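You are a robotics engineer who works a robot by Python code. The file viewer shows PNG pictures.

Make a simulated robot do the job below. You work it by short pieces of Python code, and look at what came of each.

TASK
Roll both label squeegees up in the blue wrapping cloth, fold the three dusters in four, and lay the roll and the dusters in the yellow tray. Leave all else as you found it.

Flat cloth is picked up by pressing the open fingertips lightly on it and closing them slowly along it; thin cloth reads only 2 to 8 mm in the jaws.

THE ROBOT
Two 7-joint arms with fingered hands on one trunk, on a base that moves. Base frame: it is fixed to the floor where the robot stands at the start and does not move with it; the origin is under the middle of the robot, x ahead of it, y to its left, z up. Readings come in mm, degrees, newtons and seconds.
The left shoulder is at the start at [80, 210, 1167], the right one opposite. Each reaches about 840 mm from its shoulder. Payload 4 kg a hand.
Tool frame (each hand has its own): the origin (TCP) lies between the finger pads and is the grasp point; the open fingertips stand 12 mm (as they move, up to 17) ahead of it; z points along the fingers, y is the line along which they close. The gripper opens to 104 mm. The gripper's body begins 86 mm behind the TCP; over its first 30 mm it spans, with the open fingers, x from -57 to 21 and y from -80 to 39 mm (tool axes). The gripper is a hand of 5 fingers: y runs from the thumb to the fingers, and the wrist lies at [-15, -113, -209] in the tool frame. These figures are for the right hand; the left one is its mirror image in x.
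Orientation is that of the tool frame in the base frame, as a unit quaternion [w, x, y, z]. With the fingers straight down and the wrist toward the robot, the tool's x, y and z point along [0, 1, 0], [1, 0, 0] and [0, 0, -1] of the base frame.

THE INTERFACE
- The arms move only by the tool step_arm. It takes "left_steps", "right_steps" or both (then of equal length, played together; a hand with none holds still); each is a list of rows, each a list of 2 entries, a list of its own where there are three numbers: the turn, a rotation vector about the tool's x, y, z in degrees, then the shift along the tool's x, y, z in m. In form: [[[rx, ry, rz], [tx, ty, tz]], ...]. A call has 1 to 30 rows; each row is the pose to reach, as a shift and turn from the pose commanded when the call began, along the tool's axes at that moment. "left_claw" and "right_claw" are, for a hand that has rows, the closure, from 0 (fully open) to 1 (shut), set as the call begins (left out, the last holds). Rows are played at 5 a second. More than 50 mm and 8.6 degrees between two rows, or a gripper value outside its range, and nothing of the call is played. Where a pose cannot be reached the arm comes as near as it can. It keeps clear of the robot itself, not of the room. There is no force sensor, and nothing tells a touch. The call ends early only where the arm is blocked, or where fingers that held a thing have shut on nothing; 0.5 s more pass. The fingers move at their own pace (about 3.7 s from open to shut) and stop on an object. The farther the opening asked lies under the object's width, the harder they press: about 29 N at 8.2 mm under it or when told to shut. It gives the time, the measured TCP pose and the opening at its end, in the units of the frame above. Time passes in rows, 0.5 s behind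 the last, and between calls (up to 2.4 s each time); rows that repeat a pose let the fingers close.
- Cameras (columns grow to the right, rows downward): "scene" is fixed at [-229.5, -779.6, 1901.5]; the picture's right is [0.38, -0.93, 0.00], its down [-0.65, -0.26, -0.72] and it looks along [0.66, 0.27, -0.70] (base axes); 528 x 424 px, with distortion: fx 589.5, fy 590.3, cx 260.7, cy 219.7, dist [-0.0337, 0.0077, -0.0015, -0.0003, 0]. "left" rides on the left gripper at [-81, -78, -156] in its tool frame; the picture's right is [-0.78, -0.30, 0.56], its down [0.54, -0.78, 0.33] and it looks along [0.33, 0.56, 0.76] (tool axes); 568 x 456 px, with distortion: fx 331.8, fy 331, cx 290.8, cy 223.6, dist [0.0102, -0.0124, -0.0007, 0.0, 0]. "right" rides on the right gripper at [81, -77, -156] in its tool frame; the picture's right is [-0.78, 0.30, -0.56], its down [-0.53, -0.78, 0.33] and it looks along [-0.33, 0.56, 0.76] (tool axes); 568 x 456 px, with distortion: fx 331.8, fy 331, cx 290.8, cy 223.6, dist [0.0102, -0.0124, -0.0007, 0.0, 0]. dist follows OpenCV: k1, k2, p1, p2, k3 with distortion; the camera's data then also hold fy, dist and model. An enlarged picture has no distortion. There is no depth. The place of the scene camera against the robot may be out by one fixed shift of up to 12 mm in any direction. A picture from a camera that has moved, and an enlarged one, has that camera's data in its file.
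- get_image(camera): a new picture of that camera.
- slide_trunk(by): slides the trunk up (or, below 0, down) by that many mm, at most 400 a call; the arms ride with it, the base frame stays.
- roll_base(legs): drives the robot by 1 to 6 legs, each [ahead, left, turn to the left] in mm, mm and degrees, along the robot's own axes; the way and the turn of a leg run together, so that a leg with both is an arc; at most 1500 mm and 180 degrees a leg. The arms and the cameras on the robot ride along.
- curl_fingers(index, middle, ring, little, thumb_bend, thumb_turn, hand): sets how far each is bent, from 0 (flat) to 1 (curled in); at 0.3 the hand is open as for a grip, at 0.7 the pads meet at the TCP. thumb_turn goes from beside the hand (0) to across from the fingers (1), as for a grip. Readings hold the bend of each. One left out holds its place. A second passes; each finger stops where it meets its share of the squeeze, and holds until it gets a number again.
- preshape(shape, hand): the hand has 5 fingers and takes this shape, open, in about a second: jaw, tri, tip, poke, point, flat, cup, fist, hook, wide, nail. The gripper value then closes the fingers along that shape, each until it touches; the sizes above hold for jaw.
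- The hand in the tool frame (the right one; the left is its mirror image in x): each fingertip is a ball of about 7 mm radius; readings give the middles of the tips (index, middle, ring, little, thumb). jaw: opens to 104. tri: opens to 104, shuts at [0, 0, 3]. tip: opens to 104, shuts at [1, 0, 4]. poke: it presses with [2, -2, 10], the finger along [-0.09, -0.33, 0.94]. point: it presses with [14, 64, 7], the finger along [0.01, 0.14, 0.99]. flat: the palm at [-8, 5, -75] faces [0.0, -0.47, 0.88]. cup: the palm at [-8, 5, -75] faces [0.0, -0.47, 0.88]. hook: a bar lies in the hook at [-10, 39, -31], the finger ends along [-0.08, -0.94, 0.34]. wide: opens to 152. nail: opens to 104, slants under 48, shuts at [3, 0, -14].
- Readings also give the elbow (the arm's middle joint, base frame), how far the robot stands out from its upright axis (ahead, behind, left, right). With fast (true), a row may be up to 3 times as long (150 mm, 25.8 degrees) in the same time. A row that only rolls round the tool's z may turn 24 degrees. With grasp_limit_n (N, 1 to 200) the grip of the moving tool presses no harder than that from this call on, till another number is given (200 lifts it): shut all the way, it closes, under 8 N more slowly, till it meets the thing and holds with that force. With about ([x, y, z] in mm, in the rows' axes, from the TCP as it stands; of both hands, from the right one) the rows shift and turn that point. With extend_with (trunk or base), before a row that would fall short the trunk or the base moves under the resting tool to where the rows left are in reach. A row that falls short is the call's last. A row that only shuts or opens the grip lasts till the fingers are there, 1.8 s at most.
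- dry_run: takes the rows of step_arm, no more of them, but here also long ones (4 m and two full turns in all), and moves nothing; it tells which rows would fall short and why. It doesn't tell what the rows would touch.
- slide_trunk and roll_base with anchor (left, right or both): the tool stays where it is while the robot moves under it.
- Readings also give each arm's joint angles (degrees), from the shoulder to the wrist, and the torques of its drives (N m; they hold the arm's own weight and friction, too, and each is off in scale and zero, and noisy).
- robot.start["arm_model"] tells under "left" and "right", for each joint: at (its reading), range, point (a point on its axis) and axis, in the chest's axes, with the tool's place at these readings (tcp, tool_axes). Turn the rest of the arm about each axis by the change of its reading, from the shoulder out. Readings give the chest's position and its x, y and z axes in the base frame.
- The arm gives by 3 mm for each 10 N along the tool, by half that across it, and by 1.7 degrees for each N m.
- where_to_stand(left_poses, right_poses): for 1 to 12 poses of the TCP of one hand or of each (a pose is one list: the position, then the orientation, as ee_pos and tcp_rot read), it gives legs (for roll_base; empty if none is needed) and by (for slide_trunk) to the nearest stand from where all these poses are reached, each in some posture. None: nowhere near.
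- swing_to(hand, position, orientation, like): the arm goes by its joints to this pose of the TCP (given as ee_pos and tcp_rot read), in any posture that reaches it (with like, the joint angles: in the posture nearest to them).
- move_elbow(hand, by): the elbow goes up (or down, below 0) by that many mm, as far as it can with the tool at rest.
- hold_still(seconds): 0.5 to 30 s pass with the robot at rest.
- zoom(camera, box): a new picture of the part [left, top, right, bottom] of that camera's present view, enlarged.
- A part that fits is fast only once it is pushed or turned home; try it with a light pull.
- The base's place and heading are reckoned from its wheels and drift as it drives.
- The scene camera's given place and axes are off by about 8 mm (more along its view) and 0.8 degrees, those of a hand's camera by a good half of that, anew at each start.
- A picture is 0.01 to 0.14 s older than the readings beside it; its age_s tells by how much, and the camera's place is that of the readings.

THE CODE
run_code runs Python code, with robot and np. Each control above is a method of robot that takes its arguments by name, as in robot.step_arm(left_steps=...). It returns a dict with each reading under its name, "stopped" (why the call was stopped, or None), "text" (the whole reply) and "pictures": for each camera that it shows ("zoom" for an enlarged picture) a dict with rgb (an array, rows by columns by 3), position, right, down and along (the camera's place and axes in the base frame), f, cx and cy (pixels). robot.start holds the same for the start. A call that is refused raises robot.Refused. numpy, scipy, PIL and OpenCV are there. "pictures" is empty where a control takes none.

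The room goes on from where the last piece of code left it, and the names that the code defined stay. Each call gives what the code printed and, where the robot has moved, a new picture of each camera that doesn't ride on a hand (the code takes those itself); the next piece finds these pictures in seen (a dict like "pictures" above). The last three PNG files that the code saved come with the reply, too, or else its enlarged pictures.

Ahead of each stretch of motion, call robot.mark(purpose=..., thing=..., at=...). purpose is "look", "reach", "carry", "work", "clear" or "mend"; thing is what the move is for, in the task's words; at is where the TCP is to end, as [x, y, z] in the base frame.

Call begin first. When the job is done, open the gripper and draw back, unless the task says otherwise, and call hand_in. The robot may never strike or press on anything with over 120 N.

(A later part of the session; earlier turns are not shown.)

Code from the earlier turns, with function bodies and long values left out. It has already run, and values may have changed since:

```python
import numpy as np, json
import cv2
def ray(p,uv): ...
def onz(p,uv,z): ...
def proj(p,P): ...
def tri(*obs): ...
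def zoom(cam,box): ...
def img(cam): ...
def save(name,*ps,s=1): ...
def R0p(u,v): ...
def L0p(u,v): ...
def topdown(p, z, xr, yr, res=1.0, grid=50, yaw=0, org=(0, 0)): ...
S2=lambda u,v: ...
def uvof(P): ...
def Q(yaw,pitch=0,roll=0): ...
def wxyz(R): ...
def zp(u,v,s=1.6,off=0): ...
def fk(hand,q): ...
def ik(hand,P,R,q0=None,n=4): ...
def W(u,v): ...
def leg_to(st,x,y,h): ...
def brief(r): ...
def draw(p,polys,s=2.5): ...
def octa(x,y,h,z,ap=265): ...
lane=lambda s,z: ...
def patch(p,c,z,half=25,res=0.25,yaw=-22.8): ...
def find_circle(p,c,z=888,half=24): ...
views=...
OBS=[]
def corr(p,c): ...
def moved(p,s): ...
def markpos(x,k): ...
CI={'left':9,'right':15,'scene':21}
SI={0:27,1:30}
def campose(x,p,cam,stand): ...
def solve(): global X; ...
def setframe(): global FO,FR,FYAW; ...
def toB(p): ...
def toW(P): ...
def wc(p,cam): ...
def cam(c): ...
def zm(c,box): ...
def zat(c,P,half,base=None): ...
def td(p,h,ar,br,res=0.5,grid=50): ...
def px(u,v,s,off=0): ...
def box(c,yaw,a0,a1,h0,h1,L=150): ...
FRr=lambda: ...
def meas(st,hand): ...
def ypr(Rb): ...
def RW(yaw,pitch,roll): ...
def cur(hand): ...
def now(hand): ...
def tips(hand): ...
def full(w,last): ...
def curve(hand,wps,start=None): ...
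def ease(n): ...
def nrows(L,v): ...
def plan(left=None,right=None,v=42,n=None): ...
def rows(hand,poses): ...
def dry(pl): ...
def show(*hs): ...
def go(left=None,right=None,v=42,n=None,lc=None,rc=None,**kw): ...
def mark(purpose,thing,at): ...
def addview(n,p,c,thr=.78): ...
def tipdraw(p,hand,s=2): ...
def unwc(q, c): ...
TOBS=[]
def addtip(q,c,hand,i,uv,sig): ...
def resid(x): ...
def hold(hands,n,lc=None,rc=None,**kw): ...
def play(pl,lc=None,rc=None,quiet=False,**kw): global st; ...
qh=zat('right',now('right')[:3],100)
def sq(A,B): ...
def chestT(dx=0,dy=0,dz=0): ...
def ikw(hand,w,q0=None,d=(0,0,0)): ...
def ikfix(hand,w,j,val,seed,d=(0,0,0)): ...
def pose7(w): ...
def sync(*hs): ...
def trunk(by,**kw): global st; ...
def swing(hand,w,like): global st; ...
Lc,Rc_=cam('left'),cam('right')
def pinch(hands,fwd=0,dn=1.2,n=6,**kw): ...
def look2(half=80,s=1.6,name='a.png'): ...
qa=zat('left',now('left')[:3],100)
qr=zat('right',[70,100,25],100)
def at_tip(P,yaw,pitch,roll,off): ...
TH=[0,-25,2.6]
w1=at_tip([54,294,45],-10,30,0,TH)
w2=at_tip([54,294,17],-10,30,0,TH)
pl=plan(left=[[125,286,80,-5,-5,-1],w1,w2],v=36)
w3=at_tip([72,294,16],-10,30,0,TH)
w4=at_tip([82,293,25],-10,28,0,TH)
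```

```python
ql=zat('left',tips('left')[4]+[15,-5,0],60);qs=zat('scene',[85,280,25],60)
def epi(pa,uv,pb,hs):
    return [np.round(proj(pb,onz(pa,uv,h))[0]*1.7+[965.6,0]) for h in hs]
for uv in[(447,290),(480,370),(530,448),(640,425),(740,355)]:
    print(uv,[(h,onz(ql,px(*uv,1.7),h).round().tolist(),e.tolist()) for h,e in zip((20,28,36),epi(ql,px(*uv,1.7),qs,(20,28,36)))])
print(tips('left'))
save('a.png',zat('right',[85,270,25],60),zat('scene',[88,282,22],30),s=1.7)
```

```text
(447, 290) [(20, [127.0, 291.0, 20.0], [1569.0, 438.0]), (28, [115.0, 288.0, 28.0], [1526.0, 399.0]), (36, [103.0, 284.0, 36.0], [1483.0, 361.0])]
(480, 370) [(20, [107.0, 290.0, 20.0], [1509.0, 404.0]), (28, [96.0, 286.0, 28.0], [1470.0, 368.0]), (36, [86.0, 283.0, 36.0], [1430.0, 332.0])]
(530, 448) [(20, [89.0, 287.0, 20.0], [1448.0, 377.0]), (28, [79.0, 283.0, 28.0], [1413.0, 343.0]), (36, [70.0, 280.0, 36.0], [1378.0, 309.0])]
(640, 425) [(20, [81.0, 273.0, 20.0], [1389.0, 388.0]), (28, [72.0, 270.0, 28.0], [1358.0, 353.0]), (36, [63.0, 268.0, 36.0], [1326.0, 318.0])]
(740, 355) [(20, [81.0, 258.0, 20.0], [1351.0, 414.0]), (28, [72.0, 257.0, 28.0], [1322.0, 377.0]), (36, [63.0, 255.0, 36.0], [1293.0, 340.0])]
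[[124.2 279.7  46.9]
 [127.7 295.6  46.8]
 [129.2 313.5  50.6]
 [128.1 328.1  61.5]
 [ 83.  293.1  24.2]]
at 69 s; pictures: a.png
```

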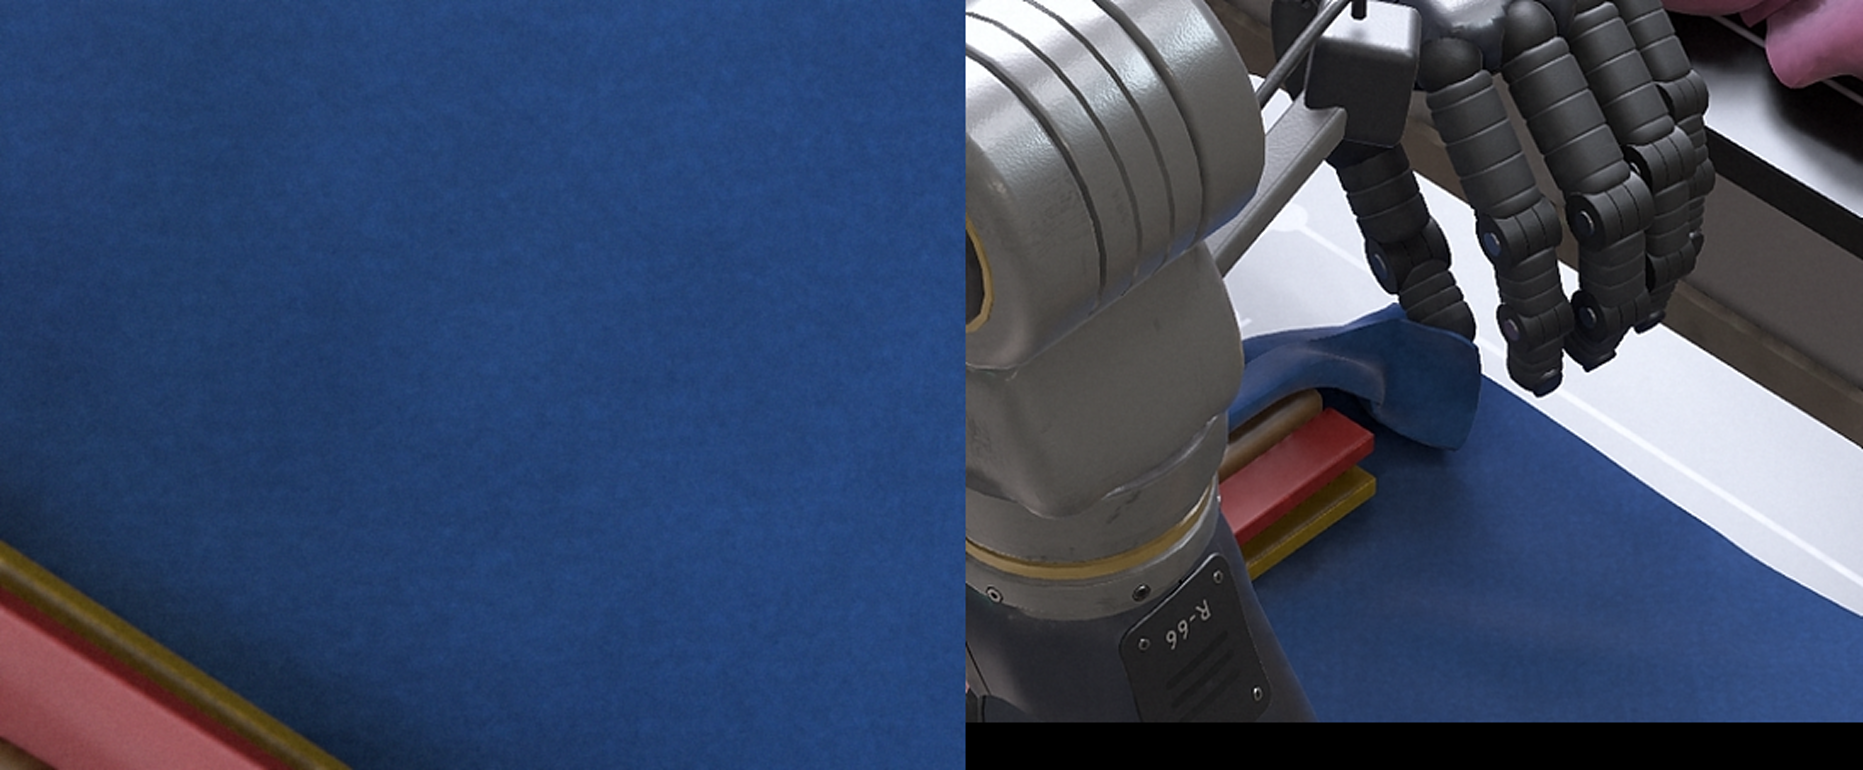

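```python
w5=at_tip([85,293,25],-35,26,0,[0,-22,2.6]);w6=at_tip([87,294,24],-65,18,0,[0,-19,2.6]);w7=at_tip([88,291,25],-65,18,0,[0,-8,2.6])
pl=plan(left=[w5,w6],v=40);r=dry(pl)
if 'short' not in r['text']:
    mark('mend','blue wrapping cloth',w7)
    play(pl,lc=0.78);print(tips('left'))
    save('a.png',zat('left',now('left')[:3],60),zat('scene',[88,282,22],60),s=1.7)
```

```text
every row is in reach
left fingertips at the last pose, as now bent (base frame): [[831.0, -393.0, 919.0], [832.0, -410.0, 919.0], [833.0, -427.0, 923.0], [836.0, -441.0, 935.0], [878.0, -396.0, 905.0]]
t=72.9 left now [ 94.9 278.3  32.6 -64.9  17.8  -0.1] err [ 0.6 -0.   0.2] open 22.1
[[ 97.1 259.4  34. ]
 [112.9 266.3  34.5]
 [128.7 274.1  38.4]
 [141.1 281.8  49.4]
 [ 87.3 293.5  24.8]]
at 73 s; pictures: scene, a.png
```

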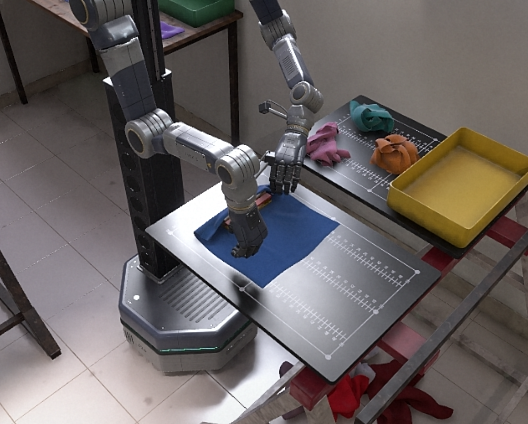

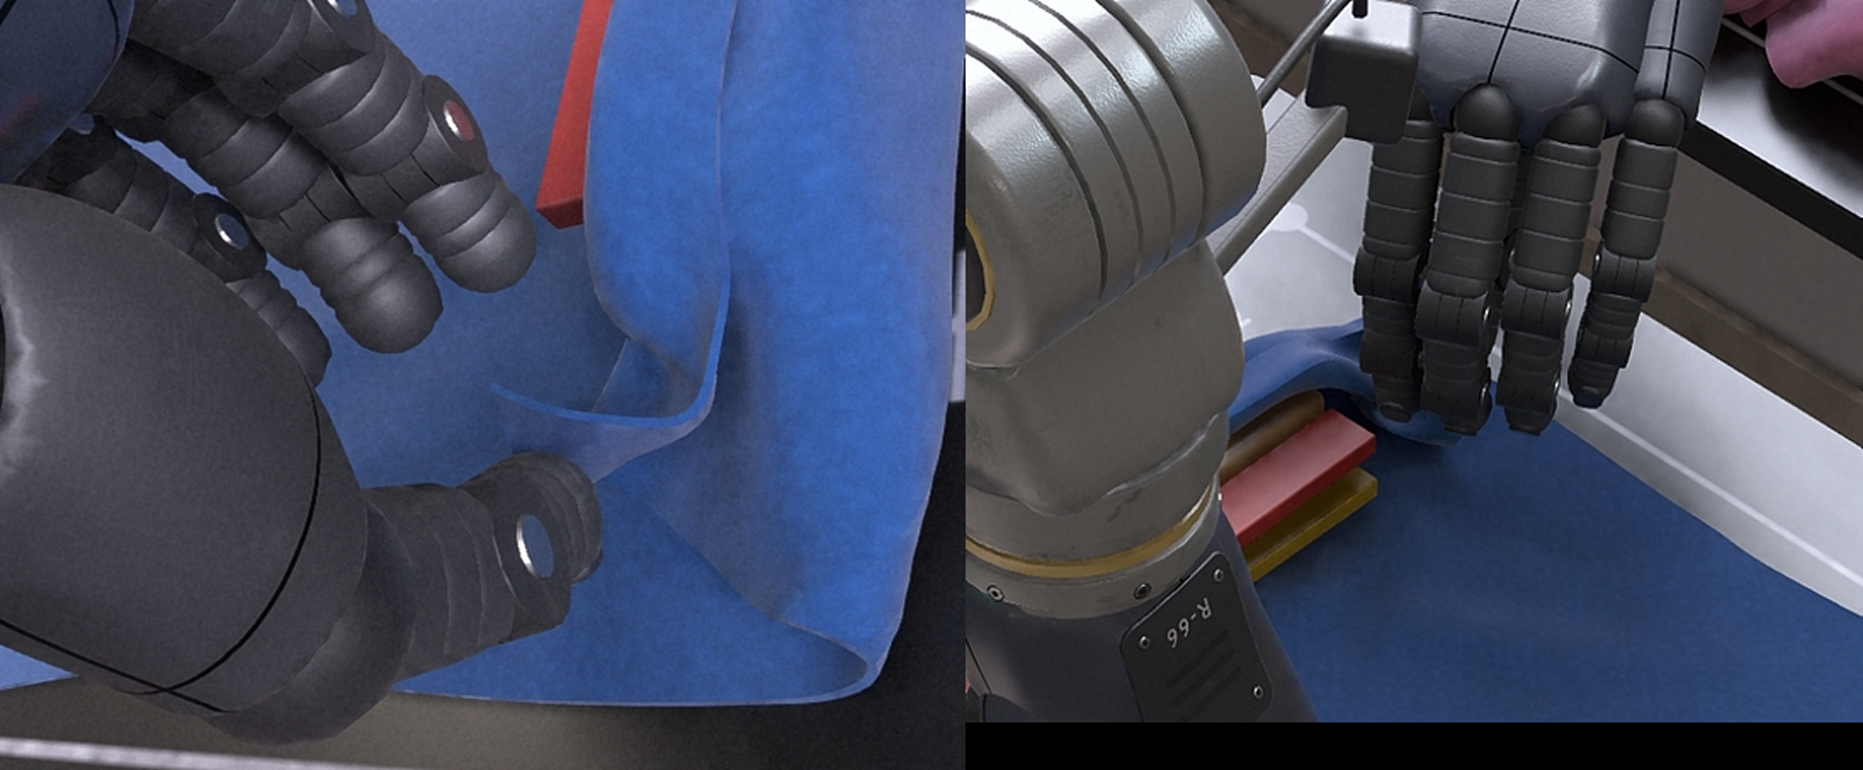

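```python
c=cur('left');e=c+[-7,4,-2,0,0,0]
mark('mend','blue wrapping cloth',[118,288,48])
play({'left':np.array([(c+e)/2,e,e,e,e])},lc=1);print(tips('left'))
p1=zat('left',now('left')[:3],60)
go(left=[[100,286,46,-50,8,0],[118,288,46,-35,-5,0]],v=22)
save('a.png',p1,zat('left',now('left')[:3]+[-15,-40,0],110),s=1.7);save('b.png',zat('scene',[80,165,20],170),img('right'),s=1.7)
```

```text
t=74.4 left now [ 87.2 282.2  30.7 -64.9  17.8  -0.1] err [-0.1 -0.2  0.3] open 0.0
[[ 83.7 275.3  28.1]
 [ 97.1 286.1  26.2]
 [112.2 293.9  29.6]
 [124.7 302.   42.1]
 [ 84.9 287.9  24.5]]
t=77.5 left now [118.1 287.6  46.6 -35.   -5.1  -0.2] err [ 0.1 -0.4  0.6] open 0.0
at 77 s; pictures: scene, a.png, b.png
```

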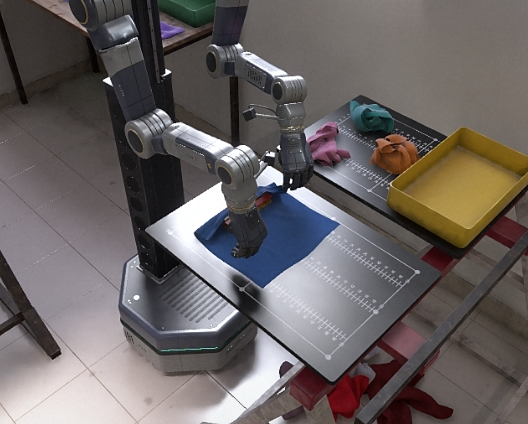

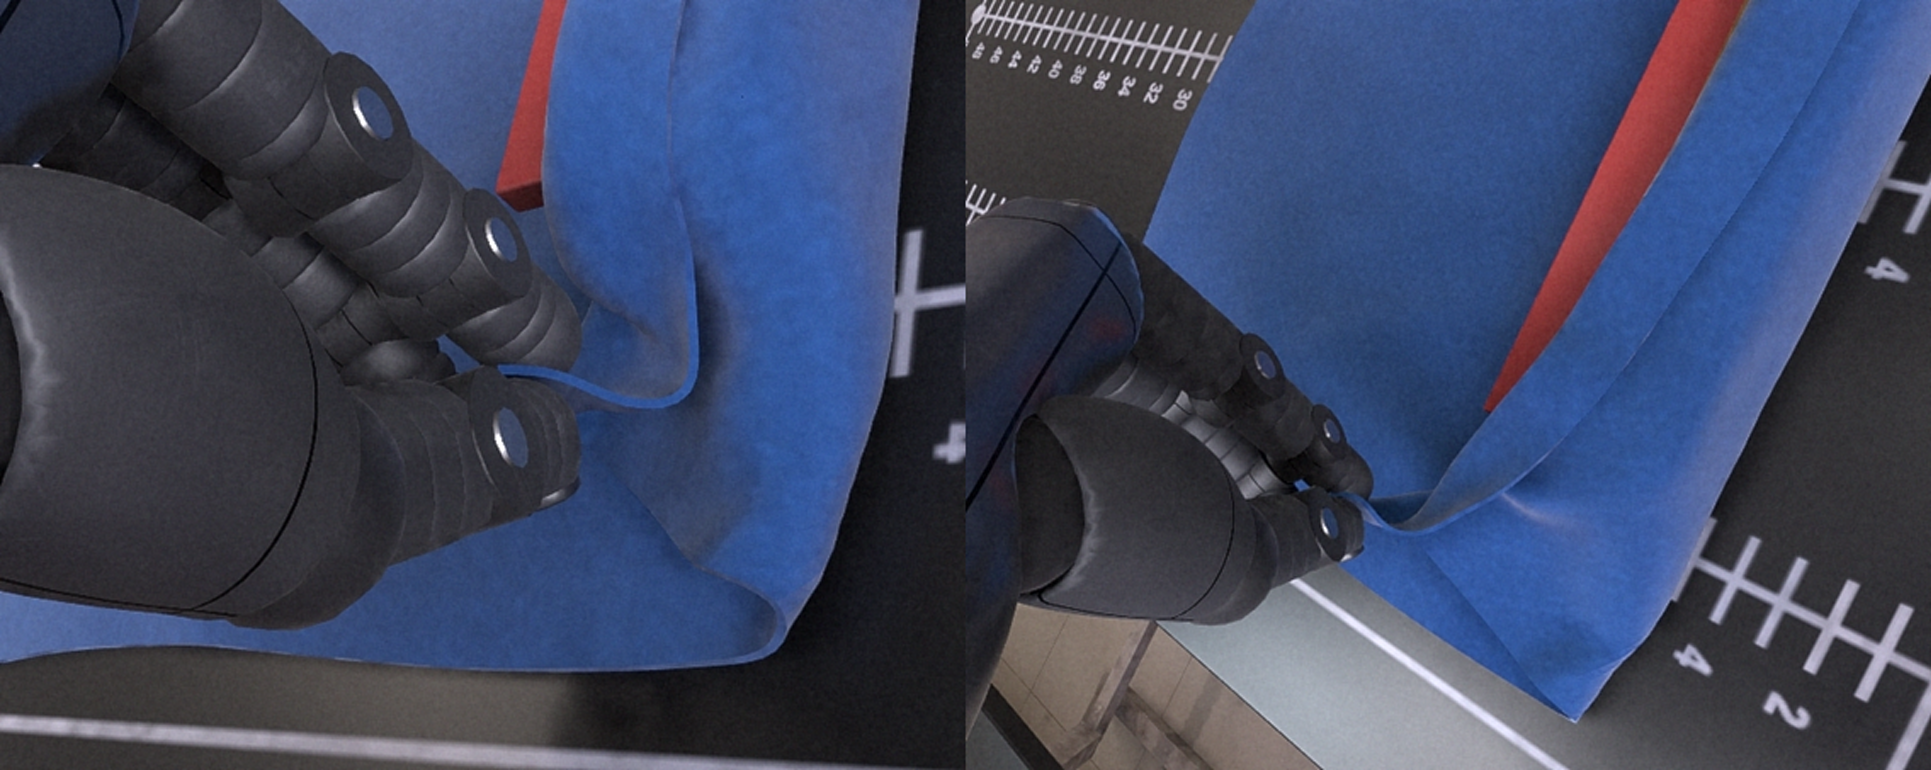

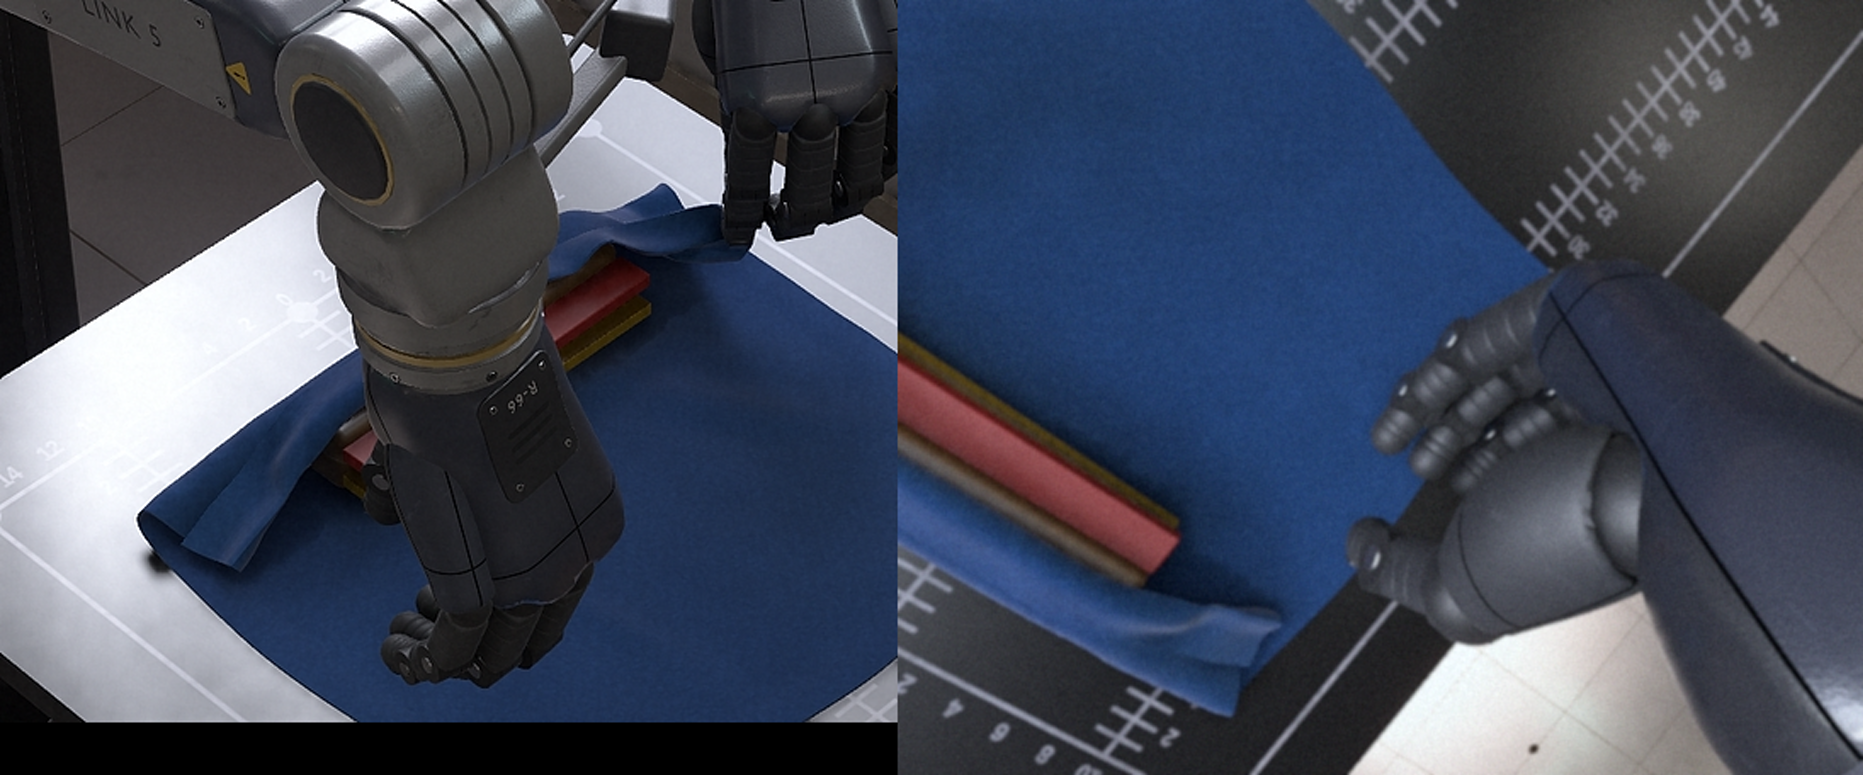

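```python
def find_cross(q,P,half=13,res=.25):
    uv=proj(q,P)[0];H,Wd=q['rgb'].shape[:2]
    if not(12<uv[0]<Wd-12 and 12<uv[1]<H-12): return None
    dist=np.linalg.norm(P-q['position']);mmpp=dist/q['f']*dist/abs(q['position'][2]-P[2])
    if mmpp>2.2: return None
    g=topdown(q,P[2],(-half,half),(-half,half),res,0,X[3],P[:2]).astype(np.float32).mean(2)
    k=int(8.5/res);yy,xx=np.mgrid[-k:k+1,-k:k+1]*res
    # picture up = +b, right = +a ; ruler runs along a, ticks along b
    t=np.maximum((abs(yy)<.95),(abs(xx)<.95)).astype(np.float32);t=cv2.GaussianBlur(t,(0,0),max(1,0.6*mmpp/res))
    t=t[:,k-int(4.8/res):k+int(4.8/res)+1];kx=int(4.8/res)
    g=g[:,int(3.7/res):-int(3.7/res)]
    m=cv2.matchTemplate(g,t,cv2.TM_CCOEFF_NORMED);_,sc,_,l=cv2.minMaxLoc(m)
    db=half-(l[1]+k)*res;da=(l[0]+kx+int(3.7/res))*res-half
    return proj(q,P+FR@np.array([da,db,0]))[0],sc
def addticks(n,p,c,stand=2,step=30):
    views[n]=(p,c,stand);q=campose(X,p,c,stand);cnt=0;e=[]
    for pl_ in(0,1):
        for b_ in(60,160,260):
            for a_ in range(20,491,step):
                k=(pl_,a_,b_);P=markpos(X,k);r=find_cross(q,P)
                if r and r[1]>.88: OBS.append((n,k,r[0]));cnt+=1;e.append(r[0]-proj(q,P)[0])
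    print(n,cnt,np.mean(e,0) if e else '')
for n,p,c in[('Lc',unwc(Lc,'left'),'left'),('Rc',unwc(Rc_,'right'),'right'),('L5',img('left'),'left'),('L5z',unwc(zat('left',[300,160,0],200),'left'),'left'),('qa',unwc(qa,'left'),'left'),('qh',unwc(qh,'right'),'right'),('qr',unwc(qr,'right'),'right'),('ql',unwc(ql,'left'),'left'),('p1',unwc(p1,'left'),'left')]:
    addticks(n,p,c,step=20)
for n in('L2','L3','R3','L4','R4','SA','SB'): addticks(n,*views[n])
def resid(x):
    r=[];cp={n:campose(x,*v) for n,v in views.items()}
    by={}
    for n,k,uv in OBS: by.setdefault(n,[]).append((k,uv))
    for n,l in by.items():
        P=np.array([markpos(x,k) for k,_ in l]);uv=np.array([u for _,u in l])
        r.append(((proj(cp[n],P)-uv)/(0.5*max(1,cp[n]['f']/500)*max(1,np.sqrt(len(l)/5)))).ravel())
    r+=[x[9:12]/3,x[12:15]/.3,x[15:18]/3,x[18:21]/.3,x[21:24]/15,x[24:27]/1.0,x[27:30]/[10,10,1],(x[30:33]-x[27:30])/[3,3,.4],[x[6]/3,x[8]/1.,(x[4]-1)/.001,(x[5]-1)/.001]]
    r+=[(proj(corr(p,x[CI[c]:CI[c]+6]),P)[0]-uv)/sig for p,c,P,uv,sig in TOBS]
    return np.concatenate(r)
solve()
def report():
    for n in views:
        l=[(k,uv) for m,k,uv in OBS if m==n]
        if l:
            q=campose(X,*views[n]);e=np.array([onz(q,uv,markpos(X,k)[2])[:2]-markpos(X,k)[:2] for k,uv in l])@FR[:2,:2];print(n,len(l),e.mean(0),e.std(0),end=' | ')
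report()
```

```text
Lc 0 
Rc 0 
L5 5 [ 1.7 -2.3]
L5z 8 [ 1.2 -3.3]
qa 0 
qh 4 [-2.3  0.5]
qr 1 [ 0.5 -5.9]
ql 0 
p1 0 
L2 5 [-0.   0.1]
L3 1 [0. 0.]
R3 7 [-0.7  0.6]
L4 3 [ 1.4 -1.3]
R4 7 [ 1.2 -3.2]
SA 6 [-0.2 -0.1]
SB 4 [-0.2 -0.1]
platen [ 631.28  -206.793  880.093  -21.72     0.999    1.      -0.702  471.353
   -1.15 ] 
 sd [0.5   0.457 0.603 0.049 0.001 0.001 0.617 0.884 0.794]
L [-0.631  4.048 -0.319 -0.648  0.136 -0.322] R [-0.66   2.876  8.858  0.239 -0.166  0.257] S [20.03  -6.715 -1.111  0.138 -0.31  -0.686] st [-1.412 -2.915  0.973  1.184 -2.533  1.107]
rms 0.9374967458424129 max 4.499457779069928
L0 1 [-0.7  0.6] [0. 0.] | R0 3 [-0.1 -1.5] [0.4 1.3] | L1 1 [0.1 1. ] [0. 0.] | R1 4 [-0.3 -1.2] [0.4 0.9] | L2 11 [-0.8 -0.3] [0.6 1.2] | R2 2 [-0.6 -0.1] [0.3 0. ] | SA 13 [-0.3  0.4] [0.8 0.2] | SB 8 [-0.2  0.4] [0.3 0.1] | L3 5 [-0.3  1. ] [0.8 0.5] | R3 9 [-0.5 -0.1] [0.4 0.3] | L4 3 [-1.   0.9] [0.2 0.1] | R4 7 [0.8 0. ] [0.2 0.2] | L5 5 [ 0.3 -0.4] [0.3 0.3] | L5z 8 [ 0.  -0.5] [0.2 0.1] | qh 4 [0. 0.] [0.  0.1] | qr 1 [0.5 0.5] [0. 0.] |
at 77 s; pictures: 270_zoom.png
```

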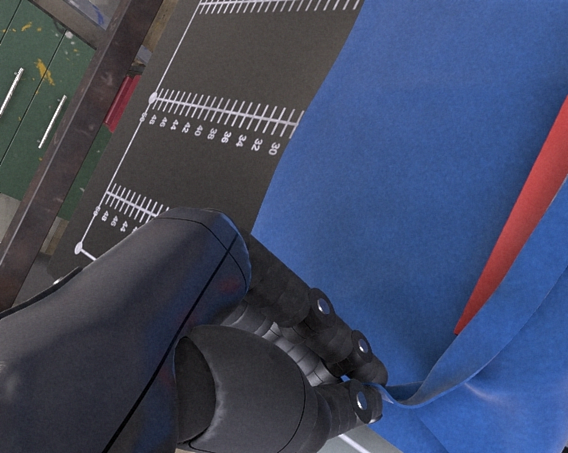

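```python
_corr=corr
def corr(p,c):
    q=_corr(p,c[:6])
    if len(c)>6:
        q['f']=p['f']*(1+c[6]/100)
        if 'fy' in p:q['fy']=p['fy']*(1+c[6]/100)
    return q
FI={'left':33,'right':34,'scene':35}
def cpar(x,c): return np.r_[x[CI[c]:CI[c]+6],x[FI[c]]]
def campose(x,p,cam_,stand):
    q=corr(p,cpar(x,cam_))
    if stand in SI and cam_!='scene': q=moved(q,x[SI[stand]:SI[stand]+3])
    return q
_mp=markpos
def markpos(x,k):
    P=_mp(x,k);pl_,a_,b_=k;P[2]+=x[36]*(a_-200)/1000+x[37]*(b_+pl_*470-160)/1000;return P
_r2=resid
def resid(x): return np.r_[_r2(x),(x[2]-882.5)/.4,x[33:36]/.5,x[36:38]/3]
X=np.r_[X[:33],np.zeros(5)]
solve();print(X[33:]*10);report()
```

```text
platen [ 631.548 -206.759  881.268  -21.726    0.999    1.      -0.654  471.557
   -0.175] 
 sd [0.539 0.472 0.637 0.058 0.001 0.001 0.639 0.895 0.769]
L [-0.638  4.349 -0.464 -0.609  0.085 -0.335] R [-0.594  2.733  8.138  0.205 -0.175  0.313] S [18.805 -9.35  -1.493  0.061 -0.256 -0.686] st [ 0.02  -3.045  0.991  1.76  -2.948  1.166]
rms 0.9239203447592826 max 5.601932434974938
[ -1.6  -0.6   1.6  -2.4 -43.5]
L0 1 [-0.7  0.6] [0. 0.] | R0 3 [-0.  -1.2] [0.4 0.9] | L1 1 [0.2 1.6] [0. 0.] | R1 4 [-0.2 -0.8] [0.3 0.8] | L2 11 [-0.6 -0.2] [0.3 0.6] | R2 2 [-1.3 -0.4] [0.5 0.1] | SA 13 [-0.2  0.2] [0.5 0.2] | SB 8 [-0.3  0.3] [0.2 0.2] | L3 5 [0.1 0.8] [0.4 0.4] | R3 9 [-0.6  0.1] [0.6 0.5] | L4 3 [-0.6  0.7] [0.2 0.1] | R4 7 [0.8 0.1] [0.2 0.3] | L5 5 [ 0.1 -0.3] [0.2 0.2] | L5z 8 [-0.  -0.4] [0.2 0.1] | qh 4 [ 0. -0.] [0.  0.1] | qr 1 [1.1 0.9] [0. 0.] |
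at 77 s; pictures: none, as the robot has not moved
```

```python
def resid(x): return np.r_[_r2(x),(x[2]-882.6)/.03,x[33:36]/.5,x[36:38]/.1]
solve();setframe();print(X[33:]*10)
def wc(p,cam_):
    q=corr(p,cpar(X,cam_));q['position']=toW(q['position'])
    for k in('right','down','along'): q[k]=q[k]@FR
    return q
ql=zat('left',[85,220,30],90);qs=zat('scene',[85,255,25],70);qr=zat('right',[80,130,30],90)
save('a.png',ql,qs,s=1.7);save('b.png',td(ql,35,(20,140),(100,320),.2,10));save('c.png',td(qr,35,(20,140),(20,240),.2,10))
```

```text
platen [ 631.315 -207.133  882.595  -21.632    0.998    0.999   -0.948  470.936
   -1.178] 
 sd [0.507 0.446 0.031 0.057 0.001 0.001 0.651 0.902 0.805]
L [-0.677  3.892 -1.043 -0.653 -0.022 -0.409] R [-0.28   2.503  6.961  0.317 -0.173  0.296] S [18.072 -6.706  1.296  0.183 -0.214 -0.878] st [-0.807 -3.674  1.074  1.166 -3.54   1.209]
rms 1.1841281056248065 max 8.489402809778026
[-2.9  0.5  1.  -0.1 -0.2]
at 77 s; pictures: a.png, b.png, c.png
```

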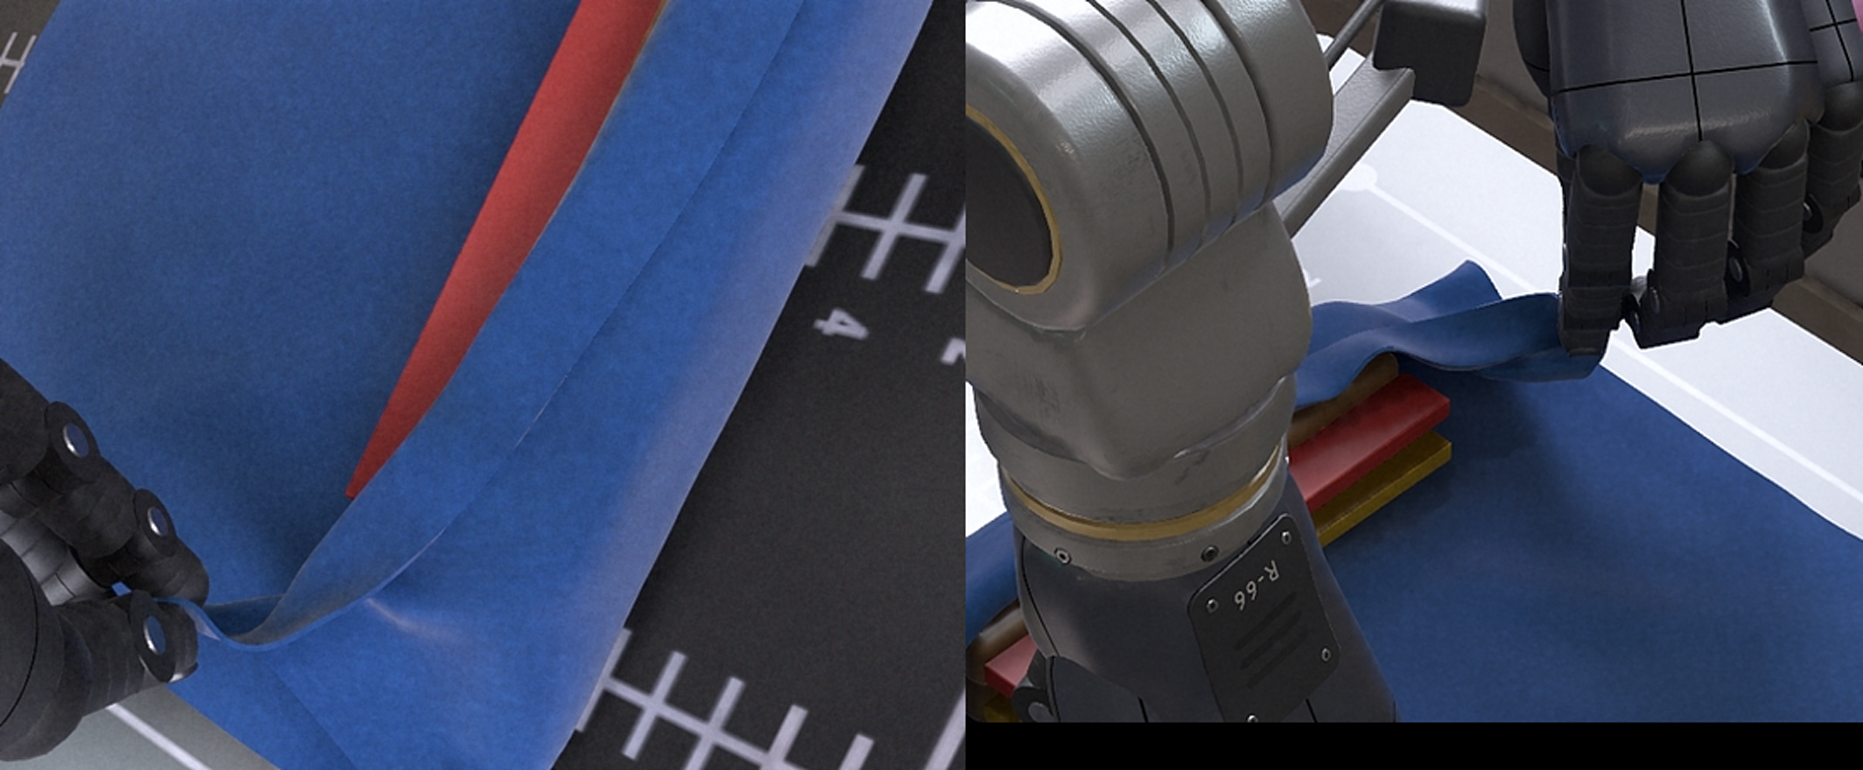

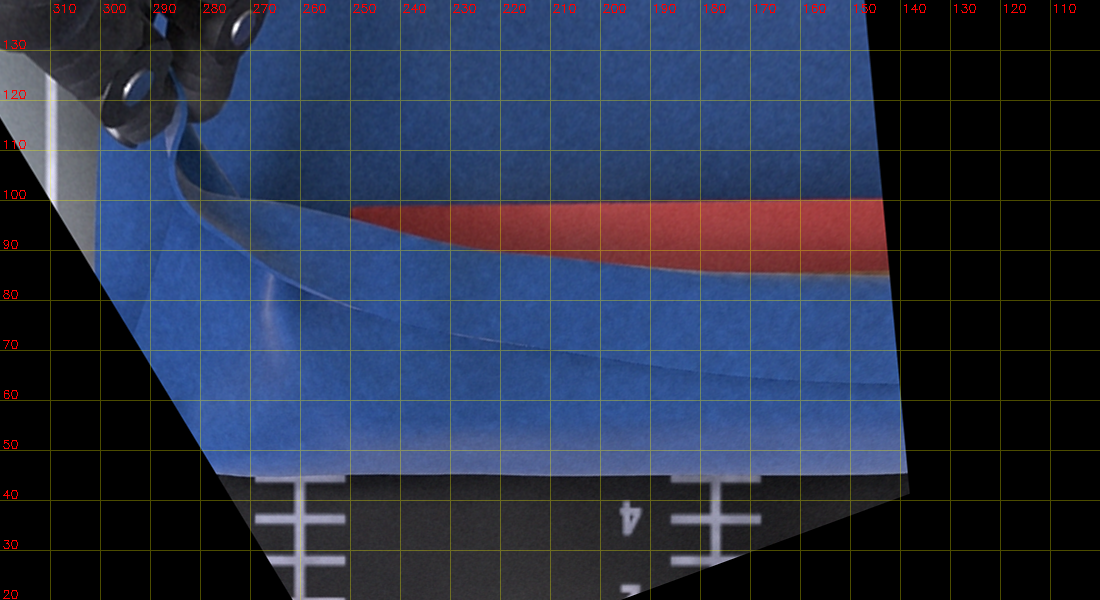

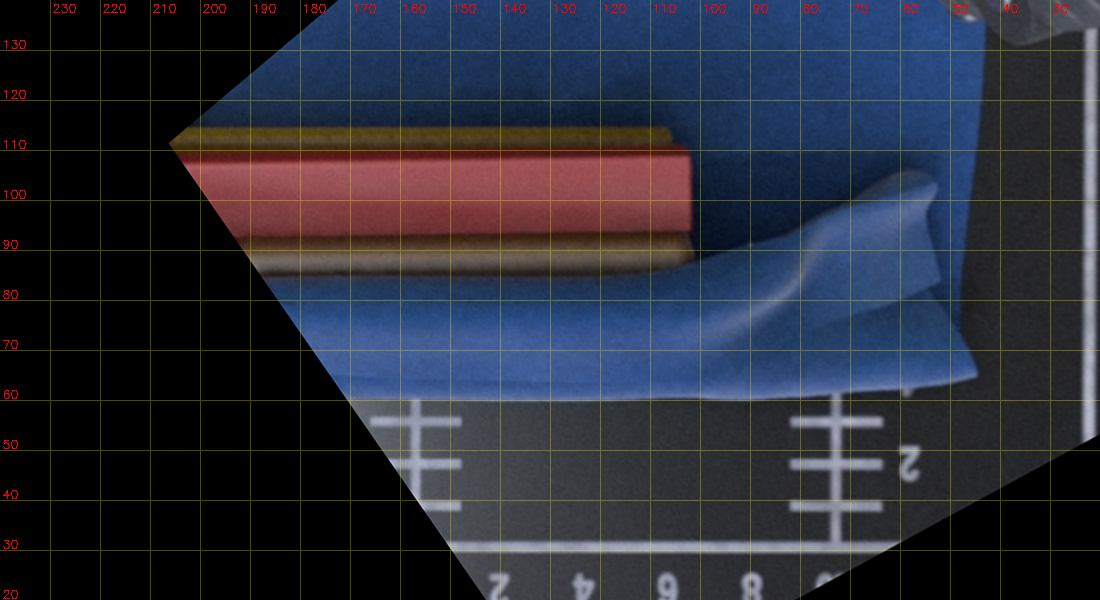

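```python
TH=[0,-25,2.6]
wl=[110,300,58,-25,-15,-5]
r1=at_tip([42,235,58],15,32,0,TH);r2=at_tip([60,256,32],15,32,0,TH);r3=at_tip([80,256,34],15,32,0,TH);r4=at_tip([78,110,42],15,32,0,TH)
pl=plan(left=[wl],right=[[135,100,90,10,-10,2],[85,180,90,15,20,0],r1],v=38);print(len(pl['left']))
dry(pl)
dry(plan(left=[wl,wl,wl],right=[[135,100,90,10,-10,2],r1,r2,r3,r4],n=30))
```

```text
13
every row is in reach
left fingertips at the last pose, as now bent (base frame): [[862.0, -417.0, 935.0], [879.0, -426.0, 936.0], [889.0, -440.0, 937.0], [895.0, -455.0, 948.0], [874.0, -416.0, 939.0]]
right fingertips at the last pose, as now bent (base frame): [[836.0, -371.0, 962.0], [819.0, -369.0, 962.0], [802.0, -365.0, 966.0], [789.0, -358.0, 977.0], [834.0, -338.0, 943.0]]
every row is in reach
left fingertips at the last pose, as now bent (base frame): [[862.0, -417.0, 935.0], [879.0, -426.0, 936.0], [889.0, -440.0, 937.0], [895.0, -455.0, 948.0], [874.0, -416.0, 939.0]]
right fingertips at the last pose, as now bent (base frame): [[706.0, -358.0, 946.0], [689.0, -356.0, 946.0], [673.0, -352.0, 950.0], [659.0, -346.0, 961.0], [704.0, -326.0, 927.0]]
at 77 s; pictures: scene
```

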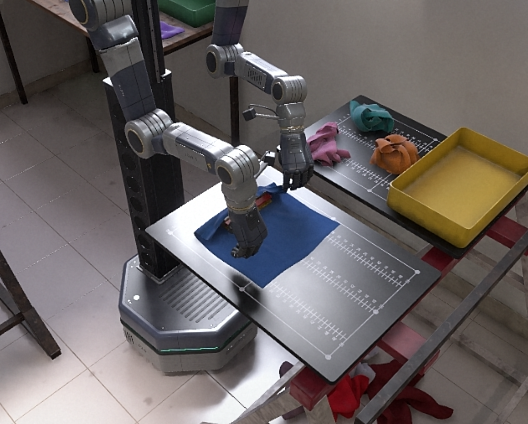

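```python
TH=[0,-19,2.6]
r1=at_tip([42,238,56],0,32,0,TH)
pl=plan(left=[wl],right=[[135,100,90,6,-10,2],[85,180,90,2,20,0],r1],v=38)
if 'short' not in dry(pl)['text']:
    mark('mend','blue wrapping cloth',r1)
    play(pl);print(tips('right'),tips('left'))
    qr=zat('right',[70,250,35],70);ql=zat('left',[85,255,35],70);qs=zat('scene',[85,255,35],70)
    save('a.png',ql,qr,s=1.7);save('b.png',qs,s=1.7)
```

```text
every row is in reach
left fingertips at the last pose, as now bent (base frame): [[862.0, -417.0, 935.0], [879.0, -426.0, 936.0], [889.0, -440.0, 937.0], [895.0, -455.0, 948.0], [874.0, -416.0, 939.0]]
right fingertips at the last pose, as now bent (base frame): [[831.0, -366.0, 957.0], [815.0, -360.0, 957.0], [800.0, -352.0, 960.0], [789.0, -342.0, 972.0], [837.0, -334.0, 938.0]]
t=81.0 left now [110.1 299.7  57.8 -25.2 -15.1  -5.2] err [ 0.1 -0.3 -0.2] open 0.0
t=81.0 right now [ 57.3 237.7  68.4  -0.   32.    0.2] err [ 0.5 -0.3  0.1] open 22.7
[[ 75.1 244.4  74.1]
 [ 74.6 226.2  74.1]
 [ 72.5 210.1  78.2]
 [ 67.3 195.5  89.2]
 [ 42.1 237.3  56. ]] [[110.3 292.   52.4]
 [113.2 310.7  53.1]
 [121.3 324.7  54.4]
 [132.6 336.8  64.7]
 [105.  301.8  56.7]]
at 81 s; pictures: scene, a.png, b.png
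```

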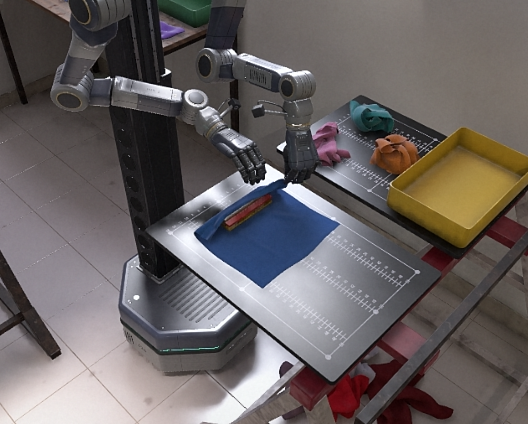

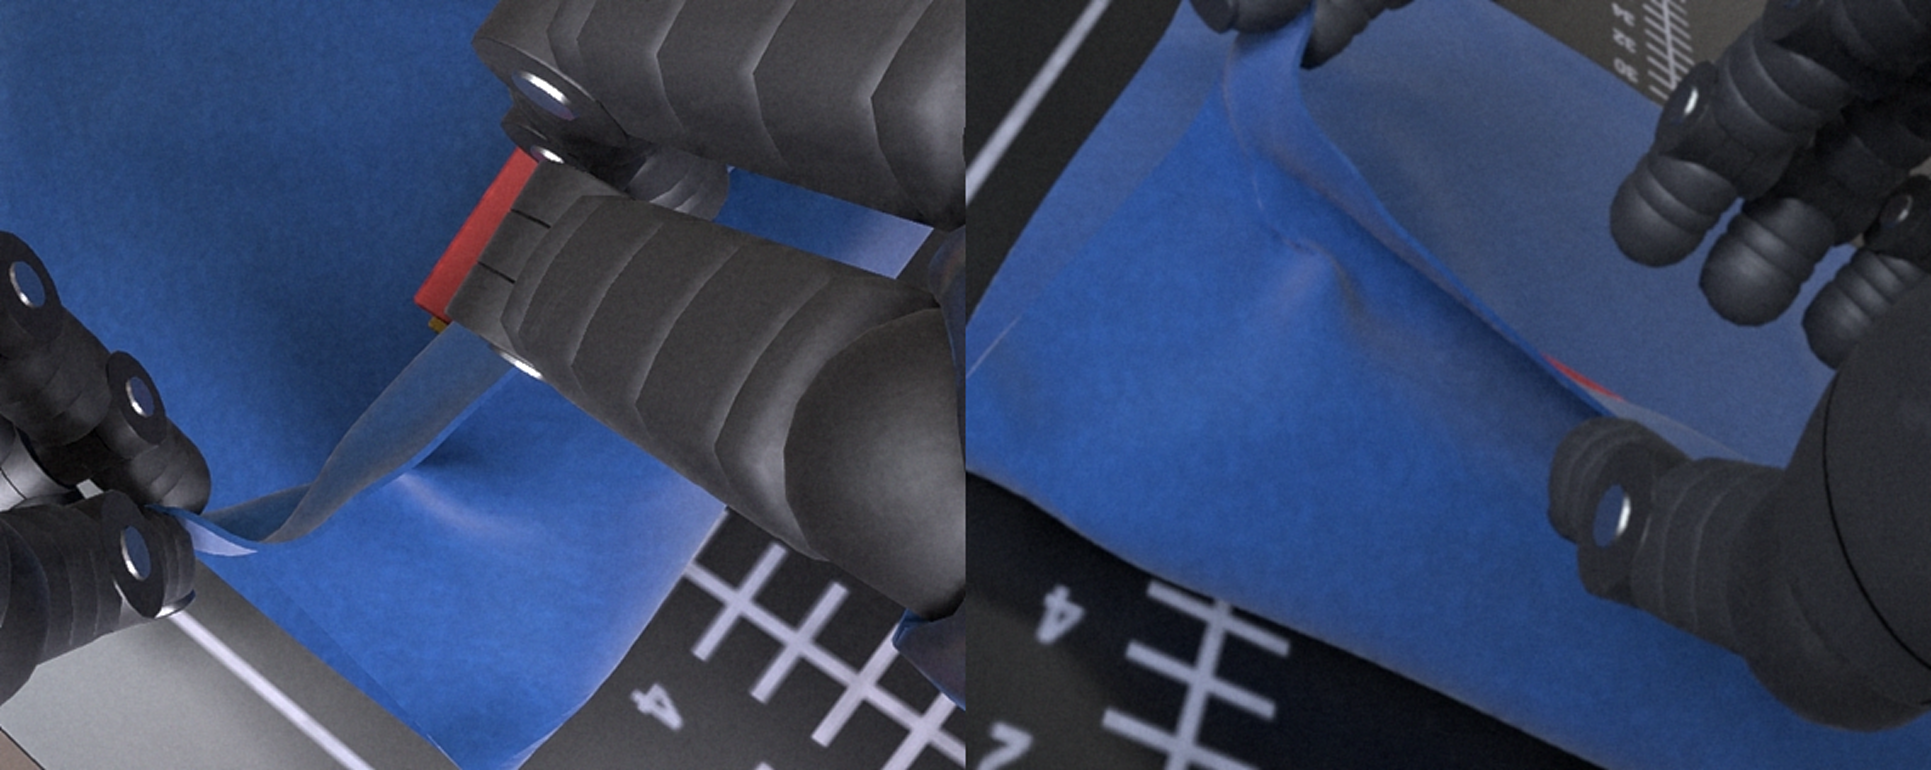

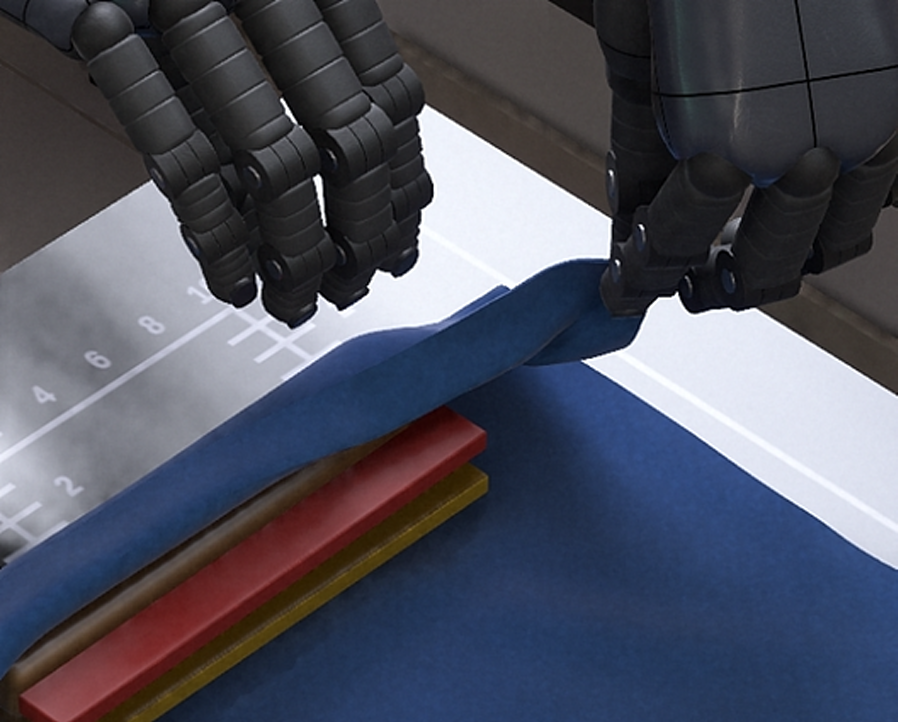

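```python
def match(pa,uv,pb,poly,hr=(-5,300)):
    "point of the ray through uv that falls on the polyline in pb"
    hs=np.arange(hr[0],hr[1],.25);o,d=ray(pa,uv);P=o+np.outer((hs-o[2])/d[2],d);w=proj(pb,P)
    poly=np.array(poly,float);D=np.vstack([np.linspace(poly[i],poly[i+1],60) for i in range(len(poly)-1)])
    dist=np.linalg.norm(w[:,None]-D[None],axis=2).min(1);i=dist.argmin();return P[i],round(dist[i],1)
poly=[px(*p,1.7) for p in[(603,260),(560,264),(510,290),(440,328),(380,354),(320,380),(250,420)]]
for uv in[(1305,115),(1380,215),(1450,288),(1530,352),(1600,408)]: print(match(qr,px(*uv,1.7,965.6),qs,poly,(20,80)))
for uv in[(260,543),(340,510),(410,465),(470,410),(510,372)]: print('L',match(ql,px(*uv,1.7),qs,poly,(20,80)))
poly=[px(*p,1.7) for p in[(600,310),(530,360),(460,398),(380,438),(310,462)]]
for uv in[(300,500),(345,440),(400,375),(440,335)]: print('fold',match(ql,px(*uv,1.7),qs,poly,(15,80)))
print(tri((ql,px(415,301,1.7)),(qs,px(486,433,1.7))))
```

```text
(array([ 89.5, 287.7,  50. ]), np.float64(0.1))
(array([ 83.7, 271. ,  45.5]), np.float64(0.4))
(array([ 80.1, 256.6,  43. ]), np.float64(0.5))
(array([ 76.5, 241.6,  42.8]), np.float64(0.1))
(array([ 73.2, 228.2,  42.5]), np.float64(0.4))
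L (array([ 94.6, 290.7,  53.2]), np.float64(0.1))
L (array([ 88.8, 280.6,  50.2]), np.float64(0.1))
L (array([ 85.1, 270. ,  47.2]), np.float64(0.2))
L (array([ 82.9, 259. ,  46.2]), np.float64(0.1))
L (array([ 81.6, 251.6,  45.8]), np.float64(0.2))
fold (array([ 97.9, 284.8,  34.8]), np.float64(0.4))
fold (array([ 97.7, 273.4,  34. ]), np.float64(0.3))
fold (array([ 96.6, 260.6,  34. ]), np.float64(0.3))
fold (array([ 95.3, 252.3,  33.5]), np.float64(0.2))
(array([103.2, 249.8,  26.3]), [0.0, 0.0])
at 81 s; pictures: none, as the robot has not moved
```

```python
wp=[at_tip(P,0,32,0,TH) for P in([56,258,45],[64,262,35],[80,262,34],[83,258,41],[82,235,41.5],[81,200,41.5])]
pl=plan(right=wp,v=12)
if 'short' not in dry(pl)['text']:
    mark('mend','blue wrapping cloth',wp[-1])
    play(pl);print(tips('right')[4])
    qr=zat('right',[75,200,35],80);ql=zat('left',[85,235,35],90);qs=zat('scene',[85,195,35],120)
    save('a.png',ql,qr,s=1.7);save('b.png',qs,s=1.9)
```

```text
every row is in reach
right fingertips at the last pose, as now bent (base frame): [[781.0, -388.0, 943.0], [765.0, -382.0, 943.0], [750.0, -374.0, 946.0], [739.0, -364.0, 957.0], [787.0, -356.0, 924.0]]
t=84.1 right now [ 96.  199.3  53.4  -0.   32.    0.2] err [ 0.2 -0.7 -0.4] open 22.7
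[ 80.8 198.8  41. ]
at 84 s; pictures: scene, a.png, b.png
```

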